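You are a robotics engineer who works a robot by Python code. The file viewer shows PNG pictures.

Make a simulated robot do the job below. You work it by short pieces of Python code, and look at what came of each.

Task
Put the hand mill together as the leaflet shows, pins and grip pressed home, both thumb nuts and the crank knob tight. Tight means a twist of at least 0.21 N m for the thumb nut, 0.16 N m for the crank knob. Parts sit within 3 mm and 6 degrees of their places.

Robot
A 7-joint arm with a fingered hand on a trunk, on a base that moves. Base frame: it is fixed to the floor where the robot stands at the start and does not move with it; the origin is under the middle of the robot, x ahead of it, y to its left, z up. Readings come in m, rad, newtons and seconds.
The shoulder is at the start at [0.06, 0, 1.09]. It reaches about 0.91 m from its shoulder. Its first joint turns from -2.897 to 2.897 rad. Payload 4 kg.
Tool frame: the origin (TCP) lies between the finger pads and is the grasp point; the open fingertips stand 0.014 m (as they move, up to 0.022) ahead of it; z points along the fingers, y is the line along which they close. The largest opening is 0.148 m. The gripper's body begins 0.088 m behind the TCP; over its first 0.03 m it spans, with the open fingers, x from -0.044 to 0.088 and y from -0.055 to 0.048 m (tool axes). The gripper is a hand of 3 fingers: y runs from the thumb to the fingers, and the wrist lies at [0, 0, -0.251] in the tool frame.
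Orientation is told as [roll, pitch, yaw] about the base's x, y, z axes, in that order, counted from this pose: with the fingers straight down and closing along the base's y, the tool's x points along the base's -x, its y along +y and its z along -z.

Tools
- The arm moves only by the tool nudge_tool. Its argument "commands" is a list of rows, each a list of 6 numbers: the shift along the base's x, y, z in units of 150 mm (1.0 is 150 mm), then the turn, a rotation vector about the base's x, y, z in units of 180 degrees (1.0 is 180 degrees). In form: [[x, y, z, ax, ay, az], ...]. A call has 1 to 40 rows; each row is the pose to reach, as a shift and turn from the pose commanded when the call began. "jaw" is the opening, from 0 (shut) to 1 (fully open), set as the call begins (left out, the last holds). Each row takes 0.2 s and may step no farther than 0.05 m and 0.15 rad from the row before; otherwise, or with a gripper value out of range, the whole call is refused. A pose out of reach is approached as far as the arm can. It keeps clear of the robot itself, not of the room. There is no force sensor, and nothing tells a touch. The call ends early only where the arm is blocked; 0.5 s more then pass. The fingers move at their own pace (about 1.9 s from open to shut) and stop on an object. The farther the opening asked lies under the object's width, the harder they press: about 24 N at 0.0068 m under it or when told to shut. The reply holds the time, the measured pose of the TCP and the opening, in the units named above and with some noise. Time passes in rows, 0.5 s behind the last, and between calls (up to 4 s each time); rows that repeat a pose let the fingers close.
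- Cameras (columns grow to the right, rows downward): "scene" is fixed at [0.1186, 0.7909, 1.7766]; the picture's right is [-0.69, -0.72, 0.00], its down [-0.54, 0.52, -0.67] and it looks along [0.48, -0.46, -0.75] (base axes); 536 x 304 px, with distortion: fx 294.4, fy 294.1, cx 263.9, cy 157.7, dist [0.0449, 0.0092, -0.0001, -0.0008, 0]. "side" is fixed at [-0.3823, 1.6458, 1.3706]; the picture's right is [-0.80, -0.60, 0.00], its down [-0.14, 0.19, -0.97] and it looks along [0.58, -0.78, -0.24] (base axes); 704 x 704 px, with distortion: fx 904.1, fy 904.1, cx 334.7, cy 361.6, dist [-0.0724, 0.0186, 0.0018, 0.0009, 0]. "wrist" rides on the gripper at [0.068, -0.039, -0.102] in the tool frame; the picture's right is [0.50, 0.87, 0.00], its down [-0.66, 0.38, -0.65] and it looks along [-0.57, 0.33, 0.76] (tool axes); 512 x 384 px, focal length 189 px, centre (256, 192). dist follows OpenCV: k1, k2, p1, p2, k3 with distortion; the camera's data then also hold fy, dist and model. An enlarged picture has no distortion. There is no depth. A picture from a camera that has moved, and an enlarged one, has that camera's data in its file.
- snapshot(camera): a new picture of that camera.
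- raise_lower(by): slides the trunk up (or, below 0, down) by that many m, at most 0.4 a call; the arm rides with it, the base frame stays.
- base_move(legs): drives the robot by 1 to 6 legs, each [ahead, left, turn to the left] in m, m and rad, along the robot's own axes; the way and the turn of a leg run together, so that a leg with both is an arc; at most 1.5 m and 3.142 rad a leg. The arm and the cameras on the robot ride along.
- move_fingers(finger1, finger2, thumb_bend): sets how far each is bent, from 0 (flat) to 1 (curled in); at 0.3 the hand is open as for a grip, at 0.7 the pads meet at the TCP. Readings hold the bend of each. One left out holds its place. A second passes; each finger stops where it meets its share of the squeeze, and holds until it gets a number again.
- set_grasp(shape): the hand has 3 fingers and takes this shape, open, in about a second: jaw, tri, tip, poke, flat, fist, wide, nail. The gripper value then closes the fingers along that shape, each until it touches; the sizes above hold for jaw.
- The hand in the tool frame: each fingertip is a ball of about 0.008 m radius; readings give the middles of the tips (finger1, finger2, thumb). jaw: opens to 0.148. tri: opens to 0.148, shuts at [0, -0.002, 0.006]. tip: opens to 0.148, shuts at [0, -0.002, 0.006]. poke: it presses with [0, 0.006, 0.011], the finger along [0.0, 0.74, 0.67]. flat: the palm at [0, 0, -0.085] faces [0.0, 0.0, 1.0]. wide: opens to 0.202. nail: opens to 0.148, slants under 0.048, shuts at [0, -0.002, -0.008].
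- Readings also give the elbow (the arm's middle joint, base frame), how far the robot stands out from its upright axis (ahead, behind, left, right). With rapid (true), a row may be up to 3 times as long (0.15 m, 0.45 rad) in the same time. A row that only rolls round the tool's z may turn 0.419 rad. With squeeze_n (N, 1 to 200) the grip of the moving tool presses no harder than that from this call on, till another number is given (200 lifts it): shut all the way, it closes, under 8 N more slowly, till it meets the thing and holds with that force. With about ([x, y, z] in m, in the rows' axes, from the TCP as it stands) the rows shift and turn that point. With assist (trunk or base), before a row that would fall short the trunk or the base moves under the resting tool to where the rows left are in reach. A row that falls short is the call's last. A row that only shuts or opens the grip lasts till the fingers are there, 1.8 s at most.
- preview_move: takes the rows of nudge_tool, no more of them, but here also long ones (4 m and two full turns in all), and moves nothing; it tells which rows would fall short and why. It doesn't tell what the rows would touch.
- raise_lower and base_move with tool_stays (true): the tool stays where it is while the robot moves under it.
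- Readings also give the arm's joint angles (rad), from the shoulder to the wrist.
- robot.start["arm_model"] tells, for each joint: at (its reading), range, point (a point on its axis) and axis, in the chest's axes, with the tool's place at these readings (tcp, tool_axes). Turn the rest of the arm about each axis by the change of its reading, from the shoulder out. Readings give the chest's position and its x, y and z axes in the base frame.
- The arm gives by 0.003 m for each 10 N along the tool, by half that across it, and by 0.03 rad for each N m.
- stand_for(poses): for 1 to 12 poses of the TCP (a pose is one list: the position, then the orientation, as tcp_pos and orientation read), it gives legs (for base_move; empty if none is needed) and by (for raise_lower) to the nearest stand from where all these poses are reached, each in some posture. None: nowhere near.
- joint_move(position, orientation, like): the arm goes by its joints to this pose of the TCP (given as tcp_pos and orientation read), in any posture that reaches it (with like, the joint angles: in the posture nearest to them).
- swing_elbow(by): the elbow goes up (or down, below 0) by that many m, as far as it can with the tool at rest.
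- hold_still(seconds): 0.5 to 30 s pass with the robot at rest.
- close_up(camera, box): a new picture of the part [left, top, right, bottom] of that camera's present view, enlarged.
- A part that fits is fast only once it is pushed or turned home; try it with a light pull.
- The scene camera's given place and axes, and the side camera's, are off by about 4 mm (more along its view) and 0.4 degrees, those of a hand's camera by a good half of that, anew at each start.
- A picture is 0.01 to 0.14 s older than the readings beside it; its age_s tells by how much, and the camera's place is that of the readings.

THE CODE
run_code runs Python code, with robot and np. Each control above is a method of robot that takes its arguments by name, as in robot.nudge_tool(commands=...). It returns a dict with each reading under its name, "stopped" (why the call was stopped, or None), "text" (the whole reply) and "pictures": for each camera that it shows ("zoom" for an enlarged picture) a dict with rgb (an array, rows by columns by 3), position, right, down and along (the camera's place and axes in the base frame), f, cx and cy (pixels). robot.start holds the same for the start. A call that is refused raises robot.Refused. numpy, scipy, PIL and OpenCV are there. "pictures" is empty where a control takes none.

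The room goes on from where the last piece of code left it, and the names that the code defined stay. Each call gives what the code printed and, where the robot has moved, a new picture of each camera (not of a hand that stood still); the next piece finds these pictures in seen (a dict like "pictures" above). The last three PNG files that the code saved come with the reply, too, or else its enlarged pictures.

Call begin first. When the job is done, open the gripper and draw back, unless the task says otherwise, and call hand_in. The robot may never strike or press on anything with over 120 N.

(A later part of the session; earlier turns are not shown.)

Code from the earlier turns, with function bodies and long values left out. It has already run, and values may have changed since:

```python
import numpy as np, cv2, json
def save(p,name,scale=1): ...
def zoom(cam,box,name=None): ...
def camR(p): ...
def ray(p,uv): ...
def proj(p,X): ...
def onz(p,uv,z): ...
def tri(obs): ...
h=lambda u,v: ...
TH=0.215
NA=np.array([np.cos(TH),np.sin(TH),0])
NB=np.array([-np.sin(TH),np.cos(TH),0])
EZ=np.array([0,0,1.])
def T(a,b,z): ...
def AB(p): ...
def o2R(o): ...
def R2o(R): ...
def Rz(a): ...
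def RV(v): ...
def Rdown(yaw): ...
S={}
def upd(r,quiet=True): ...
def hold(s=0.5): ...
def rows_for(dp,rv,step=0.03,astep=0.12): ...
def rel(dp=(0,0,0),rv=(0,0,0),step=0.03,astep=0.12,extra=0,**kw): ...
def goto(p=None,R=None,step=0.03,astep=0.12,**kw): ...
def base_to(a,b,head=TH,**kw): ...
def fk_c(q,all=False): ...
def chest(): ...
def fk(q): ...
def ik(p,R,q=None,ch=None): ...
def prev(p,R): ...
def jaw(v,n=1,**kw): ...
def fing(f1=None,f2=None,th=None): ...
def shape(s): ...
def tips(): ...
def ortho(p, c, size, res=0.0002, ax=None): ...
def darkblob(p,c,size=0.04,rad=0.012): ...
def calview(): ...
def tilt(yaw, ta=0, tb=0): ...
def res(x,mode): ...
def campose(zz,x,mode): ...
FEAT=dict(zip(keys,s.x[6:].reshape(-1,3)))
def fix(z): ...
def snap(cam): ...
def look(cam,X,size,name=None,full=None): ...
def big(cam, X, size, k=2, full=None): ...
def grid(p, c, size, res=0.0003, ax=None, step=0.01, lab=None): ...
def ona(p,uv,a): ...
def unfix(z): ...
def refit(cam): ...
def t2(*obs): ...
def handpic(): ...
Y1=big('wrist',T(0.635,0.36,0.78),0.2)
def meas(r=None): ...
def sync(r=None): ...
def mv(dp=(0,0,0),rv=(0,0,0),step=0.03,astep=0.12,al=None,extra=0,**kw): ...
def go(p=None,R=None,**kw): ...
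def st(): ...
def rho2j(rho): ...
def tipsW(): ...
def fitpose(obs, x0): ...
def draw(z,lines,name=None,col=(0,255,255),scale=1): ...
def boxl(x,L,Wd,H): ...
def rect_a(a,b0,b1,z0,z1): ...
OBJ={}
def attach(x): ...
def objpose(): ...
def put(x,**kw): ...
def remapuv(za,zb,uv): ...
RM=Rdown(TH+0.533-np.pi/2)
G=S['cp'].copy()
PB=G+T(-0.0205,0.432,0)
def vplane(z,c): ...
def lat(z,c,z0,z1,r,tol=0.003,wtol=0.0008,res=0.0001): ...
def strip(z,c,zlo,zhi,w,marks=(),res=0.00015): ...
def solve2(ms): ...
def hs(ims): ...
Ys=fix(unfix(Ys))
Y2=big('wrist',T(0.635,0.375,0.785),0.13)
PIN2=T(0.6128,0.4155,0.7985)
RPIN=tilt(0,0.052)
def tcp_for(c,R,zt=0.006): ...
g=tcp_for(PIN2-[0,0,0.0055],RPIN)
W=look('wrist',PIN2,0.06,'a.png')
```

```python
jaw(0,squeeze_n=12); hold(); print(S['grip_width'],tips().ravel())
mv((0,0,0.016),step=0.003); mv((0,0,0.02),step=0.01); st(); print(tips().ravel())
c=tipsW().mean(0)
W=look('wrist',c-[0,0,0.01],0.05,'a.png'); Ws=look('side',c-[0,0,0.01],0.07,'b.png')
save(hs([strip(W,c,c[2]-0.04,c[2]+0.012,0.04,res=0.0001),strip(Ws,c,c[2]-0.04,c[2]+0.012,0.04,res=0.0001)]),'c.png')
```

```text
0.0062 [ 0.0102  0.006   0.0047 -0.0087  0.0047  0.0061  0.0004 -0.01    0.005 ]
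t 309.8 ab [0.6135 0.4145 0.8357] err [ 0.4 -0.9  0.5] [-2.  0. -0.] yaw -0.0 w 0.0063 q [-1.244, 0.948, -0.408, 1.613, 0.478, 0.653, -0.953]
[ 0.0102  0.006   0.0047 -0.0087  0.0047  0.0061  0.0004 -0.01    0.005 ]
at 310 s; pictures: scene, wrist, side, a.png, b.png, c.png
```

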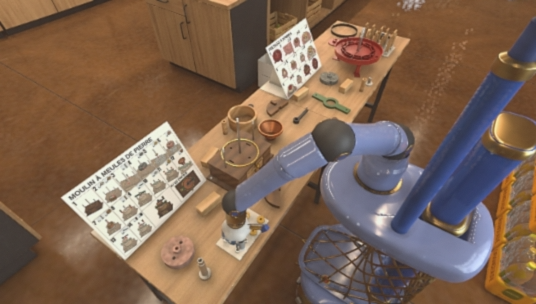

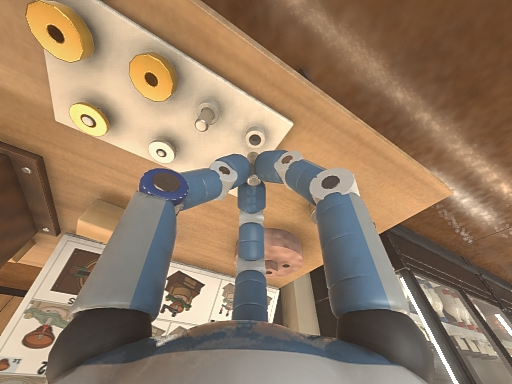

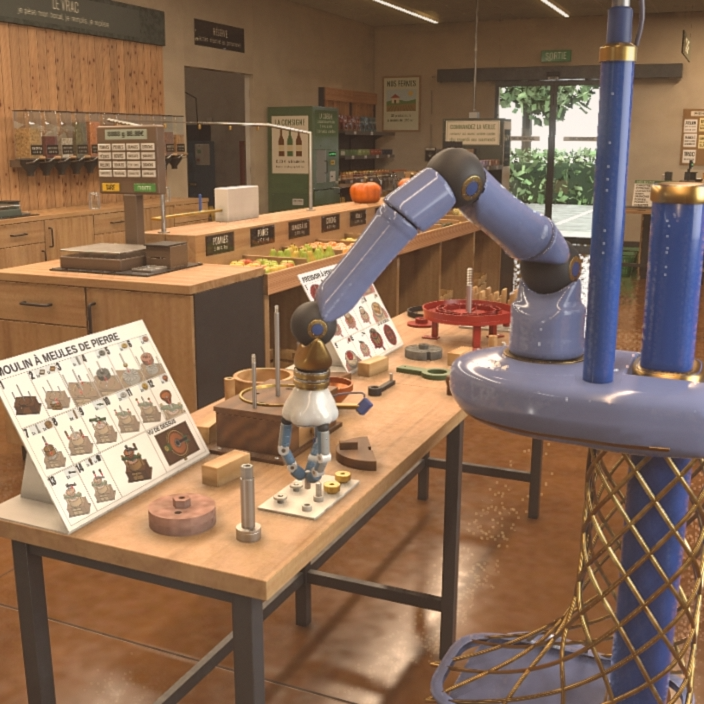

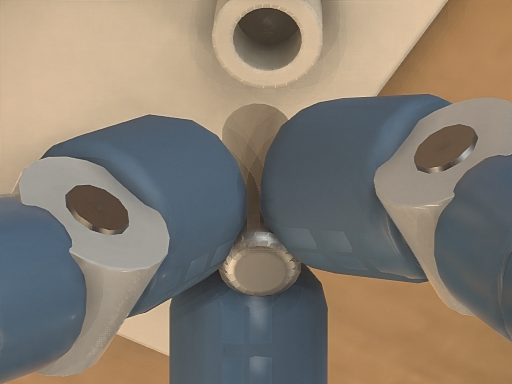

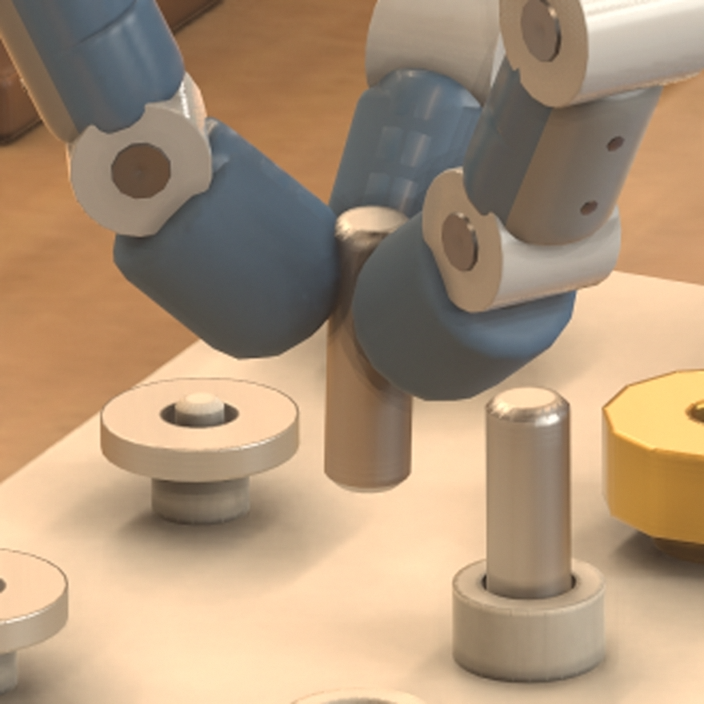

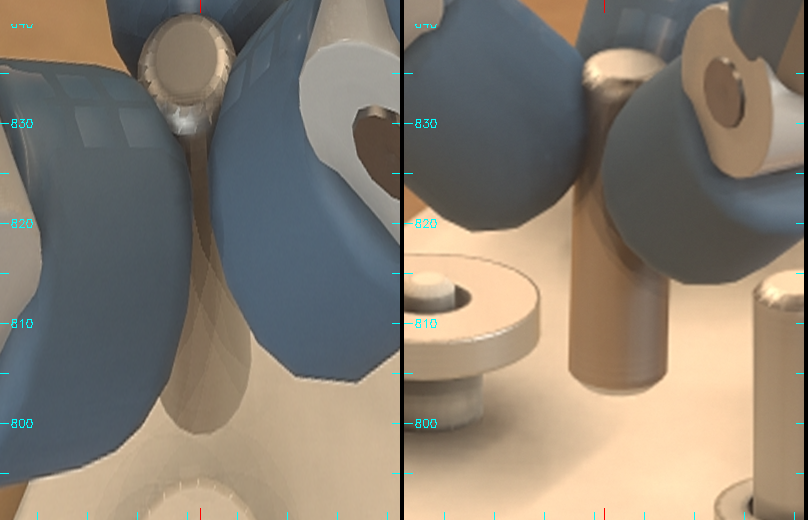

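```python
def from_off(pairs,c,z):  # pairs: (pic,offset in m)
    ms=[]
    for pic,off in pairs:
        e,d,D=vplane(pic,c); ms.append(dict(e=e,val=np.array(c)@e+off,c=np.array([0,0,z])))
    return solve2(ms)
def attach_axis(pb,pt):
    ax=(pt-pb)/np.linalg.norm(pt-pb); OBJ['pb']=S['cR'].T@(pb-S['cp']); OBJ['ax']=S['cR'].T@ax
    print('axis tilt deg (a,b)',np.degrees(AB(ax)[:2]).round(2),'bottom',AB(pb),'tool',OBJ['pb'],OBJ['ax'])
def held(): return S['cp']+S['cR']@OBJ['pb']
def put_axis(pb,dyaw=0,**kw):
    ax=S['cR']@OBJ['ax']; v=np.cross(ax,EZ); n=np.linalg.norm(v)
    R=Rz(dyaw)@(RV(v/n*np.arcsin(min(n,1))) if n>1e-9 else np.eye(3))@S['cR']
    return go(np.array(pb)-R@OBJ['pb'],R,**kw)
pb=from_off([(W,0.0001),(Ws,0.0015)],c,0.8035); pt=from_off([(W,-0.0013),(Ws,0.0017)],c,0.8365); attach_axis(pb,pt)
HF=FEAT['hf'].copy(); HB=FEAT['hb'].copy(); SP=np.mean(list(FEAT.values()),0); print(AB(SP))
go(T(0.63,0.35,0.93),step=0.02); go(T(0.72,0.091,0.93),step=0.025)
put_axis(HF+T(-0.03,0,0.03)); put_axis(HF+T(-0.008,0,0.018),step=0.008); st()
look('side',T(0.82,0.09,0.95),0.22,'a.png'); print(np.degrees(AB(-S['mR'][:,2])))
```

```text
axis tilt deg (a,b) [-1.4   2.02] bottom [0.6118 0.414  0.8035] tool [ 0.003  -0.0011  0.0317] [-0.027   0.0325 -0.9991]
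[0.8416 0.0908 0.8557]
t 316.0 ab [0.7871 0.0913 0.9059] err [1.  0.4 0.4] [-1.  1. -1.] yaw -0.002 w 0.0062 q [-0.496, 0.74, -0.436, 1.754, 0.489, 0.724, -1.773]
[-1.4909 -1.7877 57.2485]
at 316 s; pictures: scene, wrist, side, a.png
```

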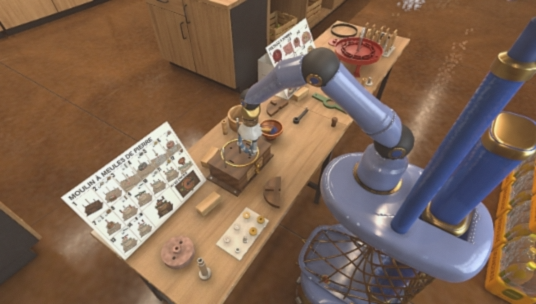

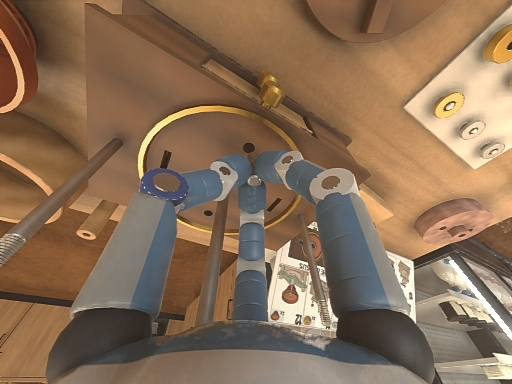

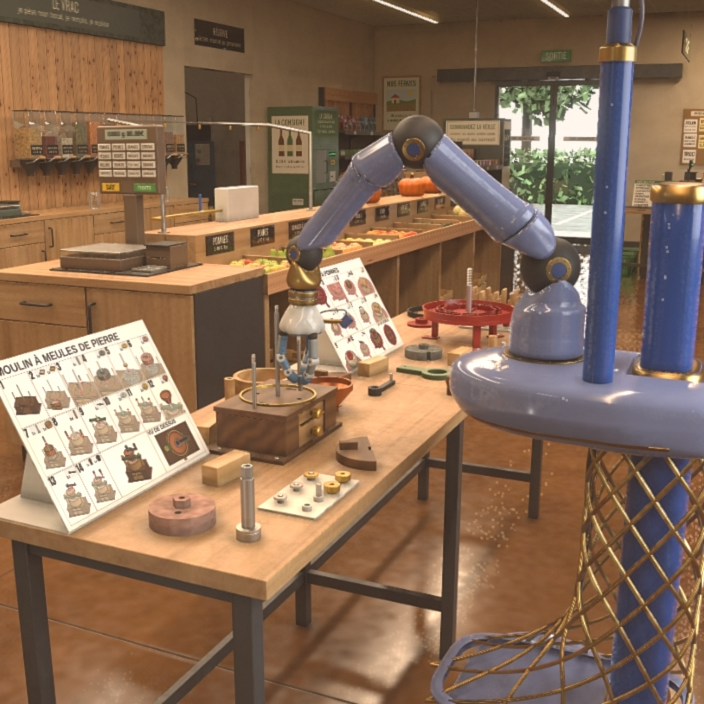

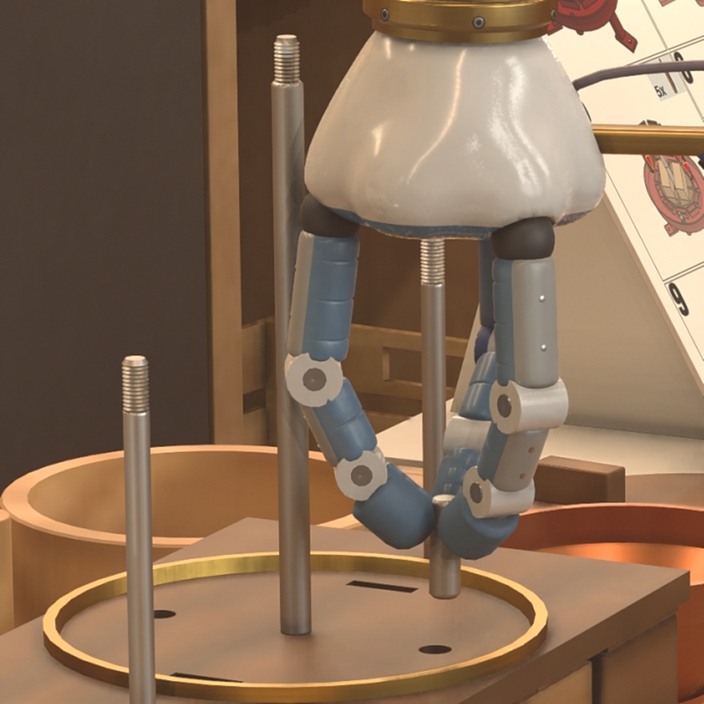

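```python
OBJ['ax']=S['cR'].T@(RV(NB*0.015)@(S['cR']@OBJ['ax']))   # let the top lean 0.9 deg away from the spindle
put_axis(HF+T(0,0,0.012),step=0.004); st(); print(np.degrees(AB(-S['mR'][:,2])))
def pinview(H,name='c.png'):
    global W,Ws
    W=look('wrist',H+[0,0,0.02],0.05); Ws=look('side',H+[0,0,0.02],0.07)
    save(hs([strip(W,H,H[2]-0.012,H[2]+0.052,0.03,res=0.0001),strip(Ws,H,H[2]-0.012,H[2]+0.052,0.03,res=0.0001)]),name,1.3)
pinview(HF)
for z in (W,Ws):
    m=lat(z,HF,HF[2]-0.0003,HF[2]+0.0003,0.0052); print('hole',round(m['off']*1000,2),round(m['r']*1000,2))
m=lat(Ws,HF,HF[2]+0.015,HF[2]+0.022,0.005); print('pin',round(m['off']*1000,2),round(m['r']*1000,2))
```

```text
t 317.0 ab [0.7939 0.0905 0.899 ] err [ 0.3 -0.4 -0.6] [ 1. -3. -0.] yaw -0.002 w 0.0062 q [-0.485, 0.754, -0.426, 1.749, 0.499, 0.696, -1.78]
[-2.555  -1.9354 57.2061]
hole 0.59 5.21
hole -0.08 5.18
pin -3.04 4.99
at 317 s; pictures: scene, wrist, side, c.png
```

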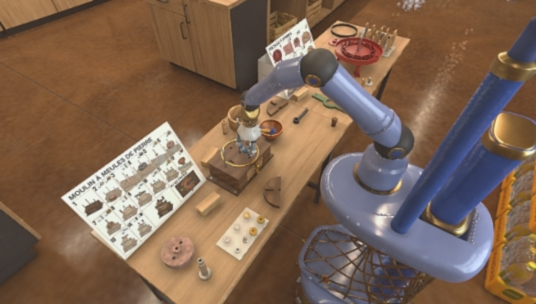

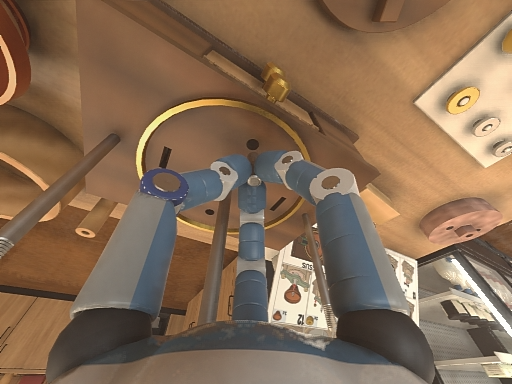

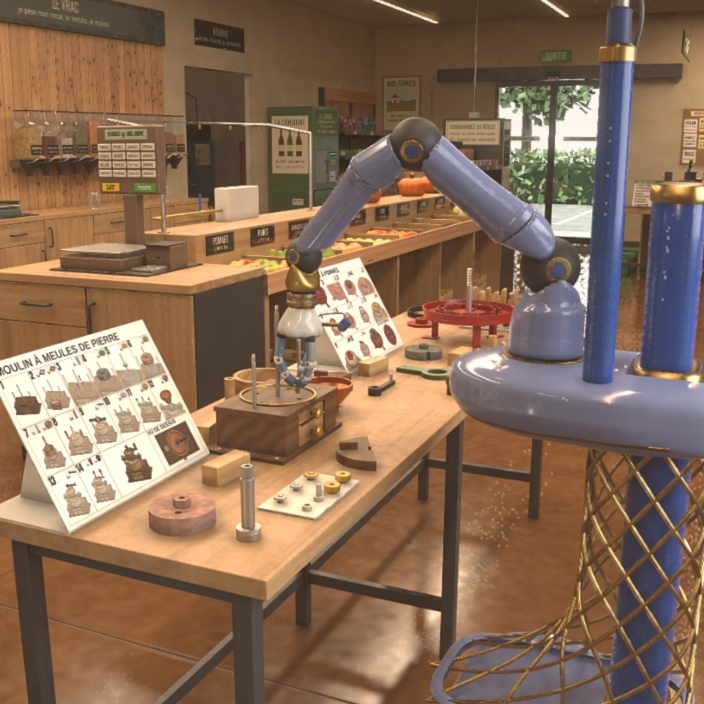

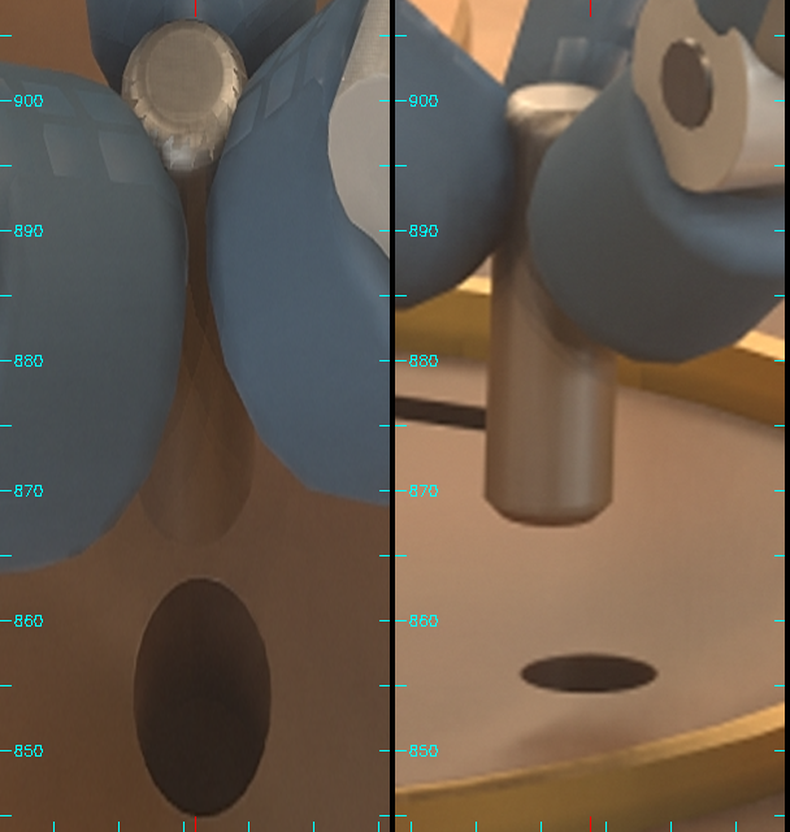

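```python
pb=from_off([(W,-0.0011),(Ws,-0.0031)],HF,HF[2]+0.0125); pt=from_off([(W,-0.0014),(Ws,-0.0021)],HF,HF[2]+0.0455); attach_axis(pb,pt)
OBJ['ax']=S['cR'].T@(RV(NB*0.008)@(S['cR']@OBJ['ax']))
put_axis(HF+T(0,0,0.005),step=0.004,al=0); st(); print(np.degrees(AB(-S['mR'][:,2])))
pinview(HF)
for z in (W,Ws):
    m=lat(z,HF,HF[2]-0.0013*(z is W)-0.0003,HF[2]+0.0003-0.0013*(z is W),0.0052); print('hole',round(m['off']*1000,2),round(m['r']*1000,2))
for zz_ in (0.008,0.013):
    m=lat(Ws,HF,HF[2]+zz_,HF[2]+zz_+0.003,0.005); print('pin',round(m['off']*1000,2),round(m['r']*1000,2))
```

```text
axis tilt deg (a,b) [-1.75 -0.38] bottom [0.7941 0.0933 0.8682] tool [0.0009 0.0015 0.0312] [-0.0121  0.0263 -0.9996]
t 317.8 ab [0.7932 0.0892 0.8914] err [ 1.   0.7 -0.5] [-0.  2. -2.] yaw -0.004 w 0.0062 q [-0.478, 0.782, -0.424, 1.726, 0.492, 0.719, -1.775]
[-1.0691 -1.4787 57.2667]
hole -0.08 5.08
hole -0.09 5.19
pin -0.34 4.98
pin -0.3 4.98
at 318 s; pictures: scene, wrist, side, c.png
```

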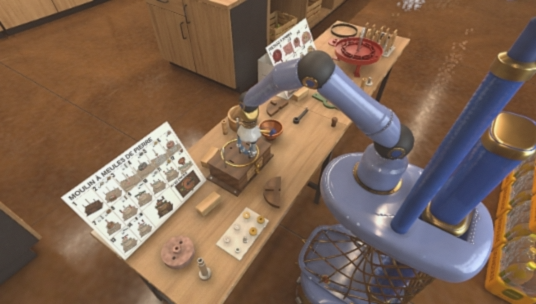

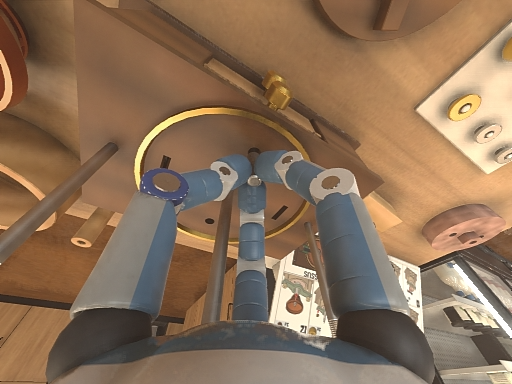

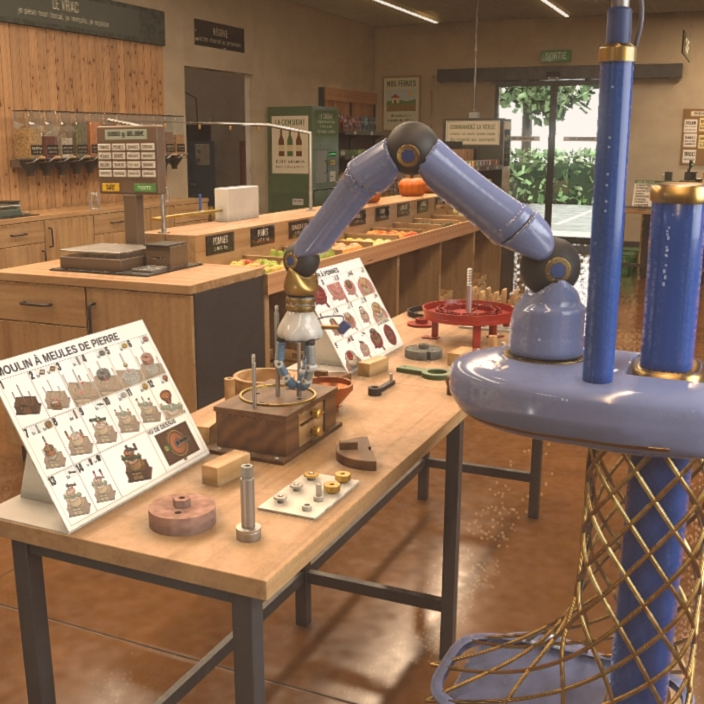

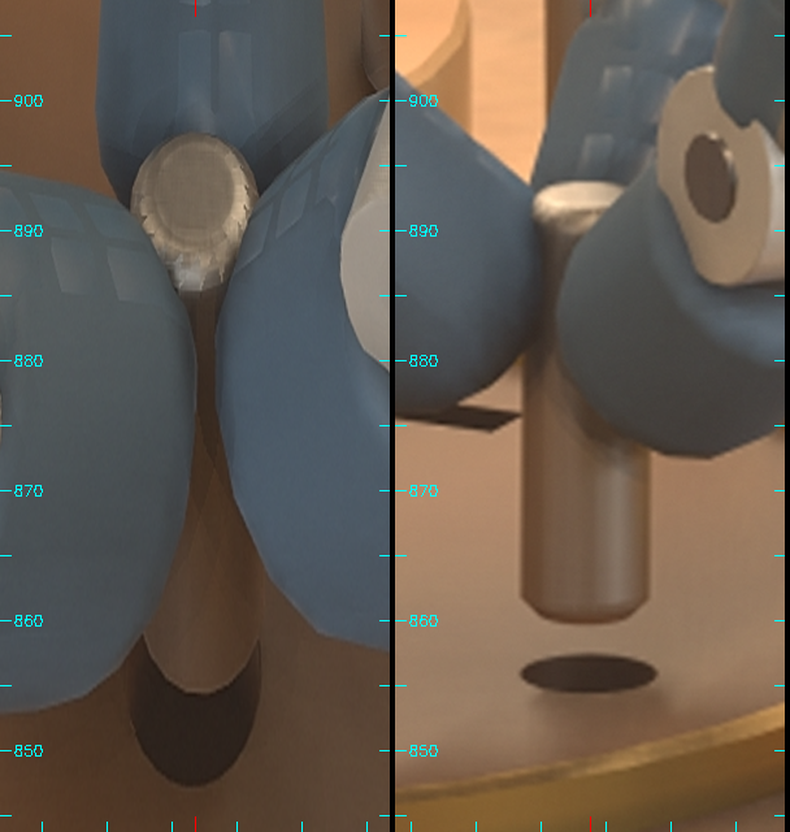

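```python
def corr(pairs,c):  # displacement that nulls the given offsets
    p=from_off(pairs,c,0); d=np.array(c)-p; d[2]=0; return d
mv(corr([(W,0.0004),(Ws,-0.00025)],HF)+[0,0,-0.003],step=0.002,al=0); st()
for i in range(4):
    mv((0,0,-0.003),step=0.0015,al=0); st(); print(tips().ravel())
    if S['err'][2]>2.0: break
pinview(HF)
```

```text
t 318.3 ab [0.7922 0.0878 0.889 ] err [ 0.4 -1.   0.1] [ 0.  2. -1.] yaw -0.003 w 0.0062 q [-0.476, 0.785, -0.421, 1.724, 0.494, 0.714, -1.775]
t 319.2 ab [0.793  0.0889 0.8862] err [1.2 0.2 0.3] [ 0.  2. -2.] yaw -0.003 w 0.0062 q [-0.473, 0.792, -0.417, 1.724, 0.496, 0.709, -1.777]
[ 0.0102  0.006   0.0047 -0.0077  0.0053  0.0067  0.0004 -0.01    0.005 ]
t 319.8 ab [0.7928 0.0888 0.8845] err [1.  0.1 1.6] [ 1.  2. -1.] yaw -0.003 w 0.0064 q [-0.471, 0.796, -0.414, 1.723, 0.497, 0.705, -1.777]
[ 0.0102  0.0063  0.0044 -0.0075  0.006   0.0054  0.0001 -0.0085  0.0054]
t 320.3 ab [0.7923 0.0892 0.8821] err [0.5 0.5 2.2] [ 1. -0. -1.] yaw -0.003 w 0.0073 q [-0.469, 0.799, -0.41, 1.724, 0.499, 0.698, -1.78]
[ 0.0102  0.0063  0.0044 -0.0075  0.006   0.0054  0.0002 -0.0089  0.0039]
at 320 s; pictures: scene, wrist, side, c.png
```

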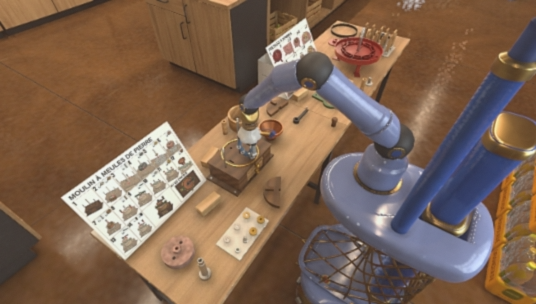

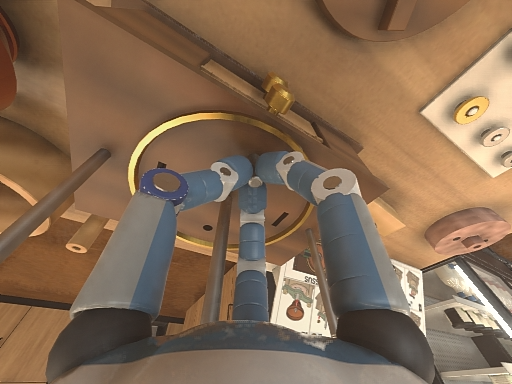

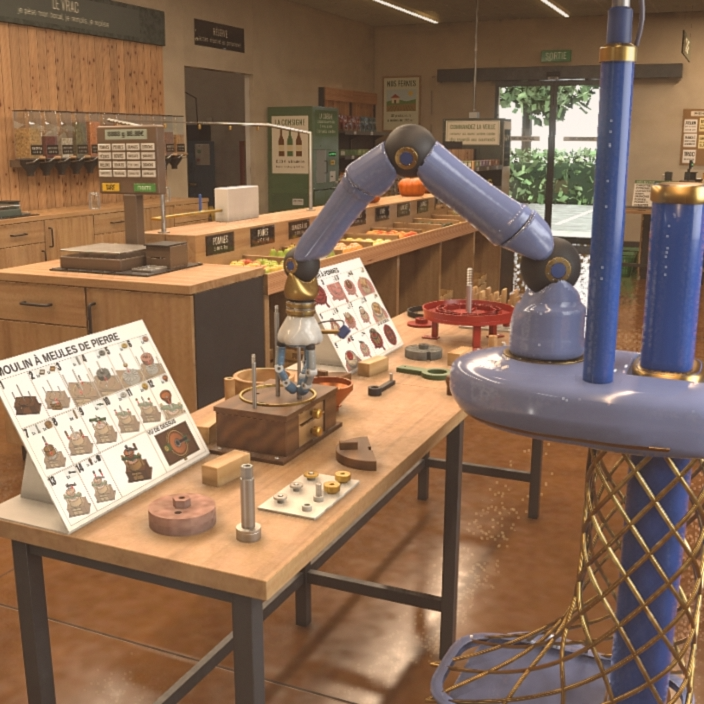

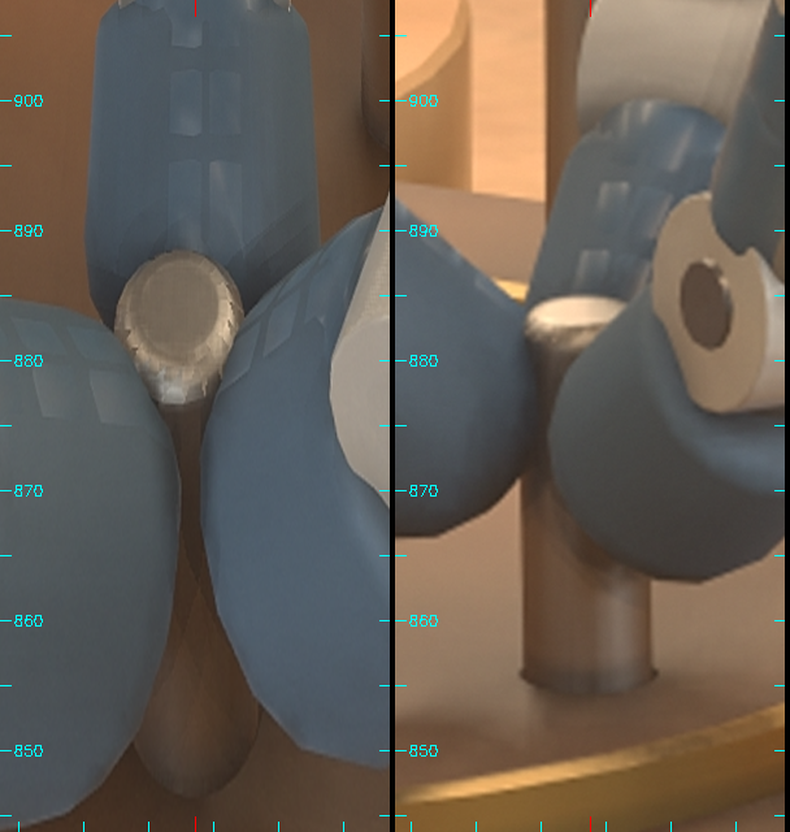

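```python
mv((0,0,0.002),al=0); jaw(rho2j(0.02)); mv((0,0,0.022),step=0.006); 
jaw(0,squeeze_n=200); print(tips().ravel())
RPR=tilt(0,0.05)
def tipc(): return tips().mean(0)
def press_pose(H,R,ztop): return np.array([H[0],H[1],ztop+0.007])-R@np.r_[tipc()[:2],0.006]
go(press_pose(HF,RPR,0.890),RPR); go(press_pose(HF,RPR,0.887),RPR); st()
def pinstrip(H): 
    z=look('side',H+[0,0,0.02],0.07); return strip(z,H,H[2]-0.005,H[2]+0.045,0.03,res=0.00012)
ims=[pinstrip(HF)]
for i in range(5):
    mv((0,0,-0.003),step=0.0015,al=0); st(); print(tips().ravel()); ims.append(pinstrip(HF))
    if S['err'][2]>6.5: break
save(hs(ims),'a.png')
```

```text
[ 0.0052  0.0028  0.0065 -0.0053  0.0032  0.006  -0.0003 -0.0047  0.0062]
t 325.8 ab [0.792  0.0905 0.9005] err [0.4 0.8 0.5] [-1. -1. -0.] yaw -0.0 w 0.0 q [-0.513, 0.75, -0.438, 1.759, 0.461, 0.682, -1.738]
t 326.7 ab [0.7917 0.0902 0.8987] err [-0.   0.2  1.5] [-0. -2. -0.] yaw -0.0 w 0.0 q [-0.508, 0.754, -0.435, 1.759, 0.463, 0.677, -1.74]
[ 0.005   0.0025  0.0049 -0.0048  0.0042  0.0065 -0.0003 -0.0047  0.0062]
t 327.2 ab [0.7914 0.089  0.8972] err [-0.3 -1.   3.1] [ 1. -1. -1.] yaw -0.001 w 0.0 q [-0.506, 0.756, -0.433, 1.759, 0.463, 0.674, -1.742]
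[ 0.005   0.0025  0.0049 -0.0046  0.0026  0.006  -0.0003 -0.0047  0.0062]
t 327.9 ab [0.7927 0.089  0.8946] err [ 0.9 -1.   3.5] [ 1. -2. -1.] yaw -0.001 w 0.0 q [-0.503, 0.763, -0.428, 1.758, 0.464, 0.67, -1.744]
[ 0.005   0.0025  0.0049 -0.0046  0.0026  0.006  -0.0003 -0.0047  0.0062]
t 328.5 ab [0.7917 0.0889 0.8923] err [-0.  -1.   4.2] [ 2. -2. -1.] yaw -0.001 w 0.0 q [-0.501, 0.766, -0.424, 1.759, 0.466, 0.663, -1.744]
[ 0.005   0.0025  0.0049 -0.0046  0.0026  0.006  -0.0003 -0.0047  0.0062]
t 329.2 ab [0.7921 0.0888 0.8915] err [ 0.4 -1.2  6.3] [ 2. -5.  1.] yaw 0.001 w 0.0 q [-0.497, 0.768, -0.422, 1.758, 0.466, 0.661, -1.744]
[ 0.0037  0.0033  0.005  -0.0062  0.0035  0.0054 -0.0003 -0.0047  0.0062]
at 329 s; pictures: scene, wrist, side, a.png
```

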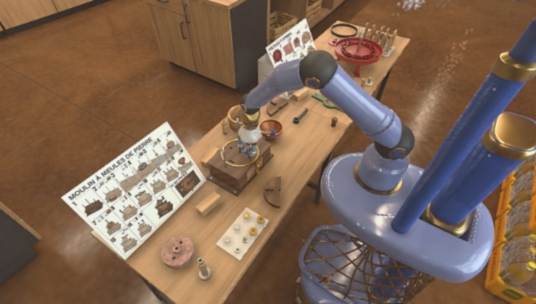

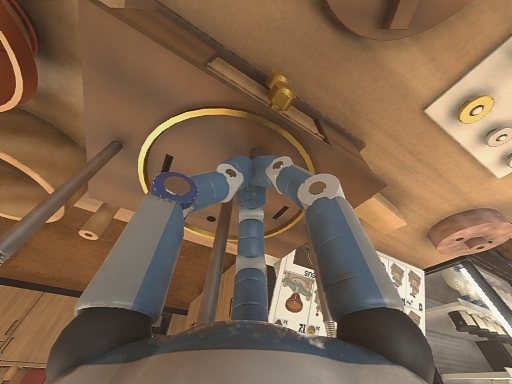

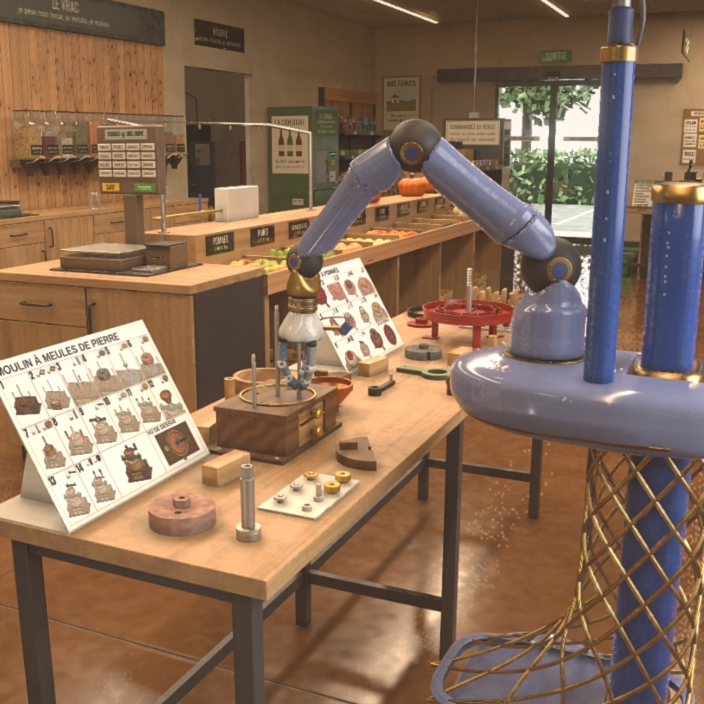

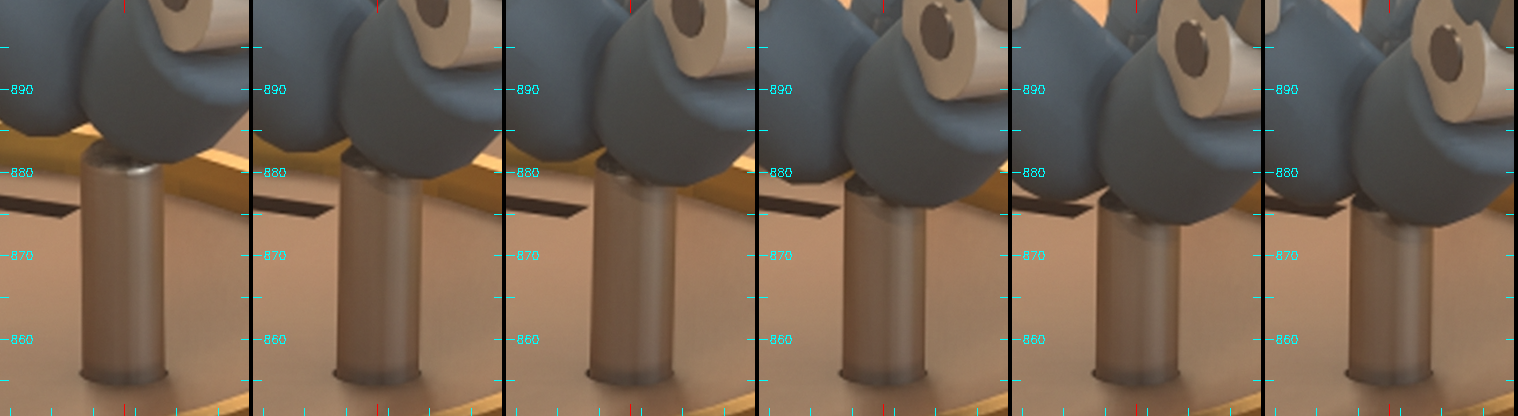

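```python
ims=[]
for i in range(2):
    mv((0,0,-0.002),step=0.001,al=0); st(); print(tips().ravel()); ims.append(pinstrip(HF))
mv((0,0,0.02),step=0.004,al=0); st(); ims.append(pinstrip(HF)); save(hs(ims),'a.png')
go(T(0.74,0.091,0.93)); go(T(0.63,0.35,0.90),step=0.025); jaw(rho2j(0.022))
PIN1=T(0.6140,0.3710,0.7985)
RPIN=tilt(0,-0.045)
g=tcp_for(PIN1-[0,0,0.0055],RPIN)
go(g+[0,0,0.03],RPIN); go(g+[0,0,0.012],RPIN); st(); go(g,RPIN,step=0.006); st(); print(tips().ravel())
W=look('wrist',PIN1,0.06,'b.png'); Ws=look('side',PIN1,0.08,'c.png')
```

```text
t 329.7 ab [0.7923 0.0888 0.8913] err [ 0.6 -1.2  8.1] [ 2. -4.  1.] yaw 0.001 w 0.0 q [-0.497, 0.77, -0.421, 1.756, 0.466, 0.661, -1.744]
[ 0.0037  0.0033  0.005  -0.0062  0.0035  0.0054 -0.0007 -0.0057  0.0059]
t 330.6 ab [0.7923 0.0898 0.8905] err [ 0.5 -0.2  9.4] [ 2. -5. -0.] yaw -0.0 w 0.0 q [-0.497, 0.77, -0.421, 1.756, 0.466, 0.66, -1.744]
[ 0.004   0.0017  0.005  -0.0059  0.0027  0.0061 -0.0003 -0.0068  0.0067]
t 332.1 ab [0.7923 0.0891 0.9008] err [ 0.5 -0.9 -0.3] [-0. -4. -0.] yaw -0.0 w 0.0 q [-0.52, 0.75, -0.452, 1.759, 0.473, 0.686, -1.751]
t 338.6 ab [0.6157 0.3709 0.8105] err [ 1.5 -0.1 -0.5] [ 4.  2. -0.] yaw -0.0 w 0.0267 q [-1.122, 0.962, -0.36, 1.681, 0.578, 0.639, -1.147]
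t 339.4 ab [0.614  0.3709 0.7984] err [-0.3 -0.1 -0.6] [ 3. -1. -1.] yaw -0.001 w 0.0267 q [-1.117, 0.983, -0.344, 1.681, 0.583, 0.613, -1.15]
[ 0.0188  0.0111  0.006  -0.0185  0.0113  0.0057  0.0009 -0.0216  0.0058]
at 339 s; pictures: scene, wrist, side, a.png, b.png, c.png
```

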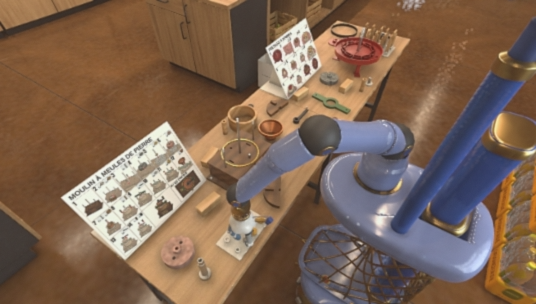

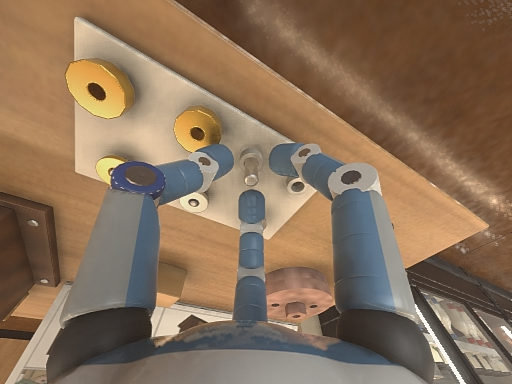

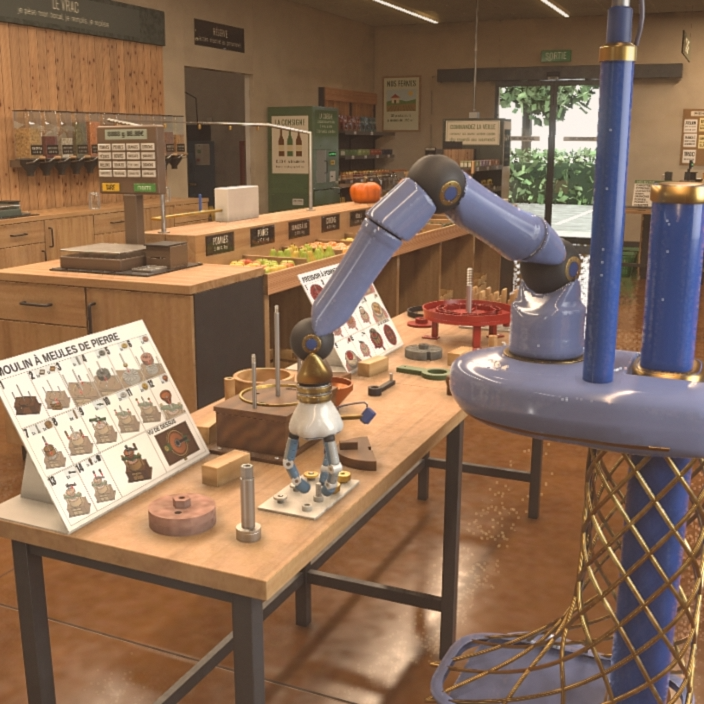

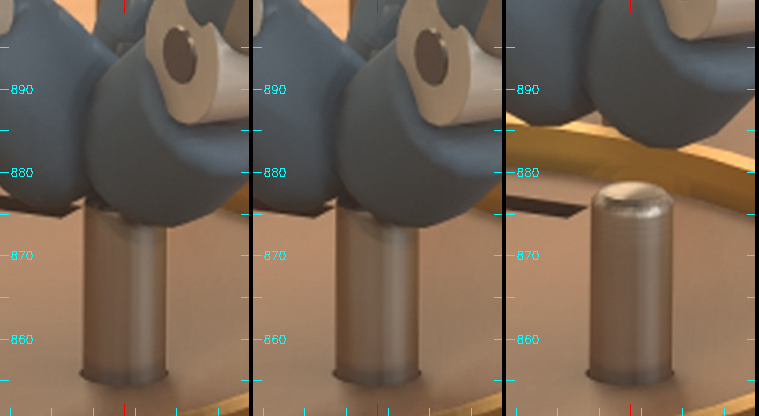

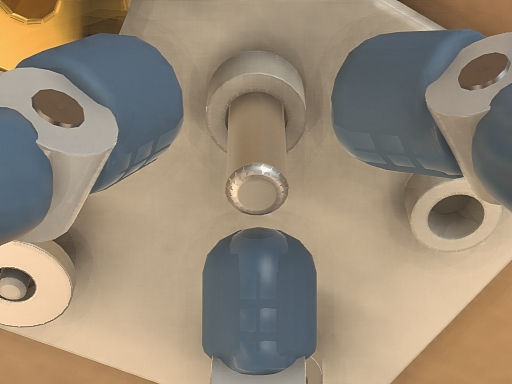

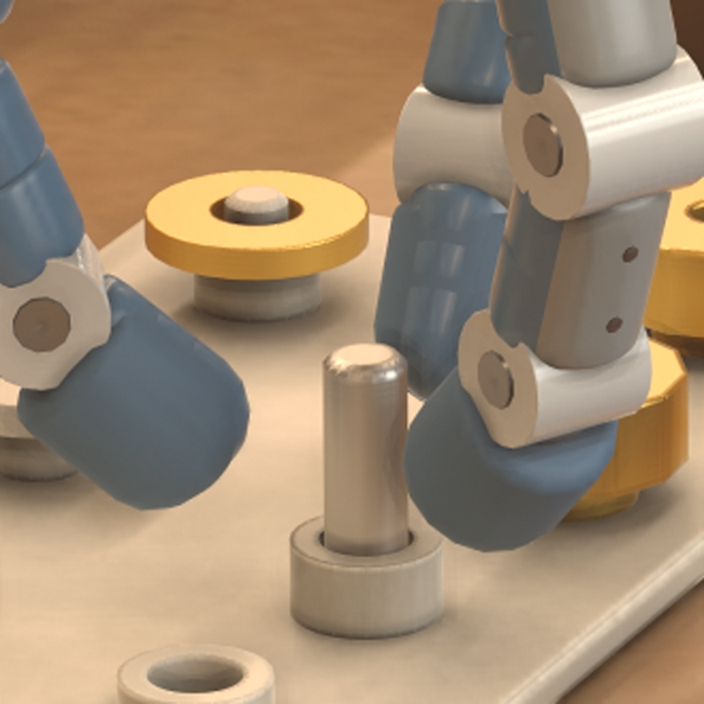

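```python
jaw(0,squeeze_n=12); hold(); print(S['grip_width'],tips().ravel())
mv((0,0,0.016),step=0.003); mv((0,0,0.02),step=0.01); st(); print(tips().ravel())
c=tipsW().mean(0); cT1=c.copy(); poseT1=(S['mp'].copy(),S['mR'].copy())
W=look('wrist',c-[0,0,0.01],0.05); Ws=look('side',c-[0,0,0.01],0.07); WsT1=Ws
save(hs([strip(W,c,c[2]-0.04,c[2]+0.012,0.04,res=0.0001),strip(Ws,c,c[2]-0.04,c[2]+0.012,0.04,res=0.0001)]),'c.png')
go(T(0.60,0.25,1.0)); go(T(0.60,0.05,1.0)); st()
sf=snap('side'); cf=snap('scene')
def circ(c,r,n=60,ax=None):
    t=np.linspace(0,2*np.pi,n); ex,ey=ax if ax is not None else (NA,NB)
    return np.array(c)+r*(np.cos(t)[:,None]*ex+np.sin(t)[:,None]*ey)
zb=look('side',T(0.5,0.1,0.45),1.0,'a.png'); zc=look('scene',T(0.45,0.0,0.4),0.9); save(zc,'b.png',1.6)
```

```text
0.0051 [ 0.0099  0.0051  0.004  -0.0093  0.0049  0.0058  0.0004 -0.0087  0.0058]
t 344.1 ab [0.6139 0.3712 0.8349] err [-0.2 -0.1  0.2] [ 3. -2. -1.] yaw -0.001 w 0.0051 q [-1.138, 0.901, -0.372, 1.707, 0.545, 0.667, -1.119]
[ 0.0099  0.0051  0.004  -0.0094  0.0055  0.0066  0.0004 -0.0087  0.0058]
t 347.8 ab [0.5996 0.0489 0.9998] err [-0.4 -1.1 -0.2] [ 1.  2. -2.] yaw -0.001 w 0.0047 q [-0.892, 0.136, -0.773, 2.353, 0.15, 0.74, -1.56]
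at 348 s; pictures: scene, wrist, side, c.png, a.png, b.png
```

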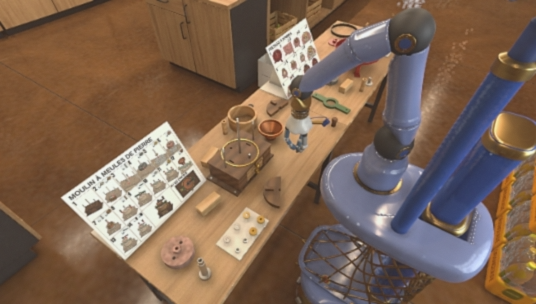

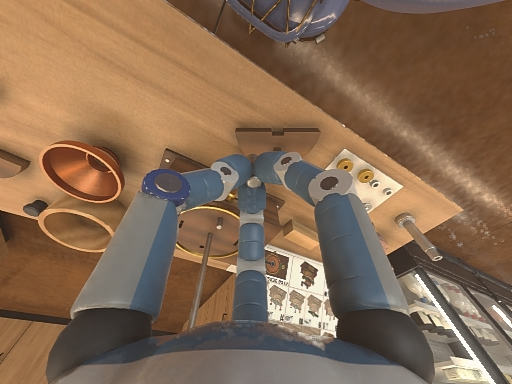

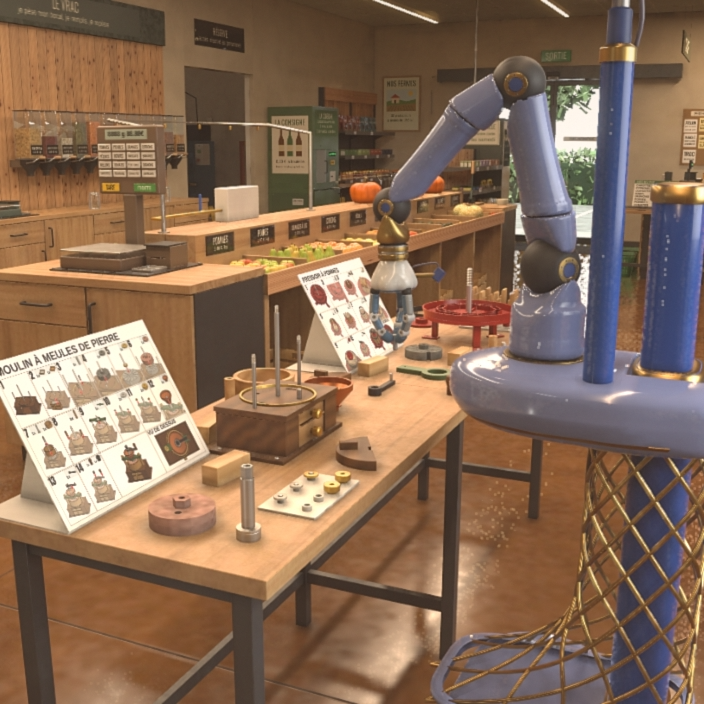

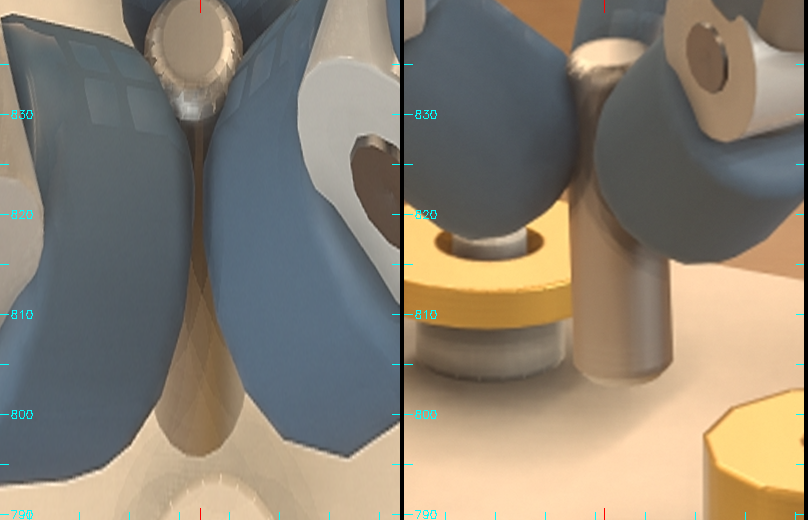

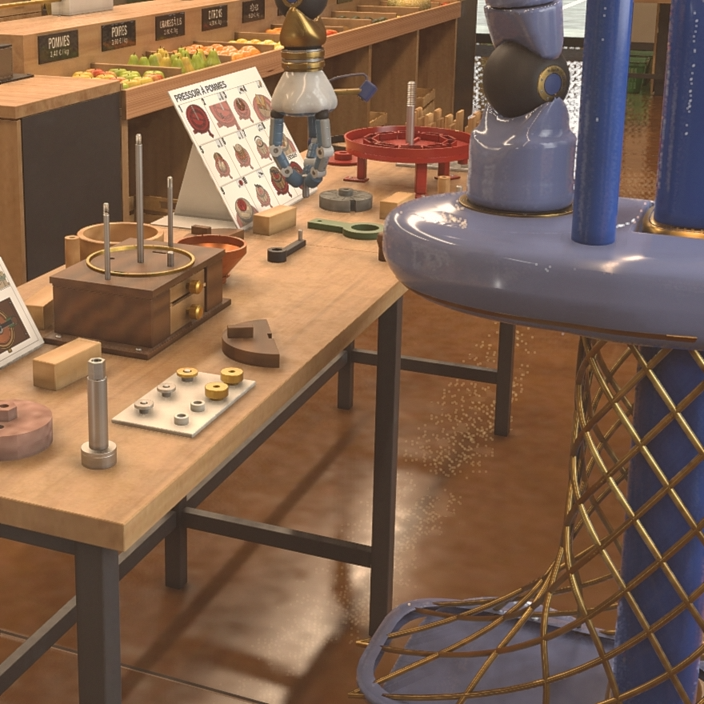

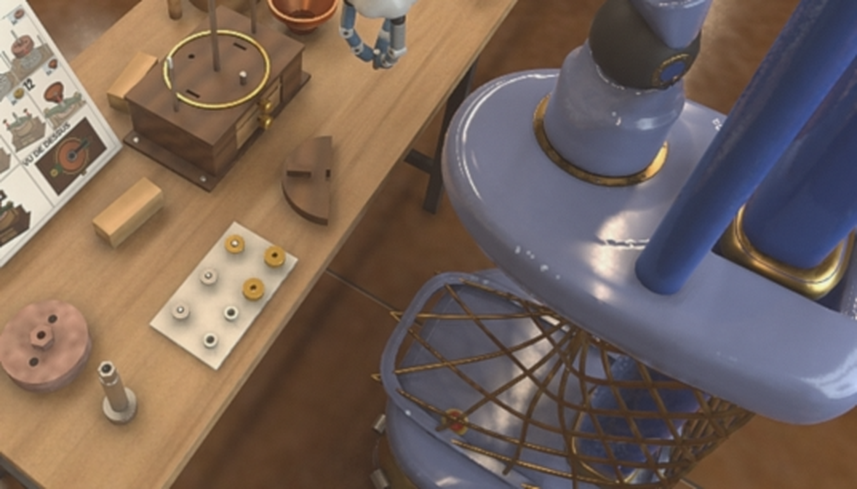

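```python
k=1/1.6
print('spike',t2((zb,(357,640)),(zc,(391*k,313*k))),t2((zb,(348,697)),(zc,(372*k,377*k))))
print('mid leg foot',AB(onz(zc,(429*k,210*k),0)),AB(onz(sf,(448,660),0)),'far leg',AB(onz(sf,(533,517),0)),'back leg',AB(onz(sf,(303,625),0)))
print('table corner',AB(onz(sf,(264,584),0.76)))
print('chest front',AB(onz(zc,(447*k,150*k),0.88)),AB(onz(zc,(447*k,150*k),0.85)))
o,d=ray(sf,(450,380)); print([AB(o+d*t).round(3).tolist() for t in (1.7,1.75,1.8,1.85)])
```

```text
spike ([0.5196, 0.0018, 0.2624], 1.9) ([0.4887, 0.1302, 0.2509], 1.5)
mid leg foot [ 0.6188 -0.4285 -0.    ] [ 0.608  -0.4285  0.    ] far leg [ 0.6172 -1.4956  0.    ] back leg [ 1.0515 -0.4279  0.    ]
table corner [0.5551 0.6686 0.76  ]
chest front [0.4765 0.0537 0.88  ] [0.483  0.0305 0.85  ]
[[0.459, 0.123, 0.941], [0.473, 0.077, 0.929], [0.488, 0.031, 0.916], [0.502, -0.016, 0.903]]
at 348 s; pictures: none, as the robot has not moved
```

```python
pb=from_off([(W,0.0),(WsT1,0.0020-0.0025)],cT1,0.8035); pt=from_off([(W,-0.0006),(WsT1,0.0012-0.0025)],cT1,0.8365)
OBJ['pb']=poseT1[1].T@(pb-poseT1[0]); OBJ['ax']=poseT1[1].T@((pt-pb)/np.linalg.norm(pt-pb)); print(OBJ['pb'],OBJ['ax'])
r=base_to(0.30,0.04); sync(); 
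put_axis(T(0.70,0.091,1.075)); put_axis(T(0.912,0.091,1.075),step=0.025); st(); print(np.degrees(AB(-S['mR'][:,2])))
put_axis(T(0.912,0.091,0.95),step=0.02); st()
look('side',T(0.87,0.09,1.0),0.25,'a.png');
```

```text
[-0.0012  0.0008  0.0313] [ 0.0292  0.0335 -0.999 ]
base [0.2987 0.0406 1.1441] [0.2867, 0.1026, 0.217] [0.406, 0.314, 0.325, 0.296]
  large error [-2.5 -1.9 -0. ] [-1.9  0.9  0.4]
t 352.5 ab [0.9091 0.0873 1.1063] err [-2.5 -1.9 -0. ] [-2.  1.  0.] yaw 0.0 w 0.0042 q [-0.429, 0.747, -0.691, 1.117, 0.478, 1.457, -1.758]
[ 1.7219 -1.806  57.2414]
t 354.5 ab [0.911  0.0903 0.9817] err [-0.7  1.1  0.3] [-2. -2. -2.] yaw -0.002 w 0.0042 q [-0.433, 0.859, -0.623, 1.311, 0.538, 1.164, -1.819]
at 354 s; pictures: scene, wrist, side, a.png
```

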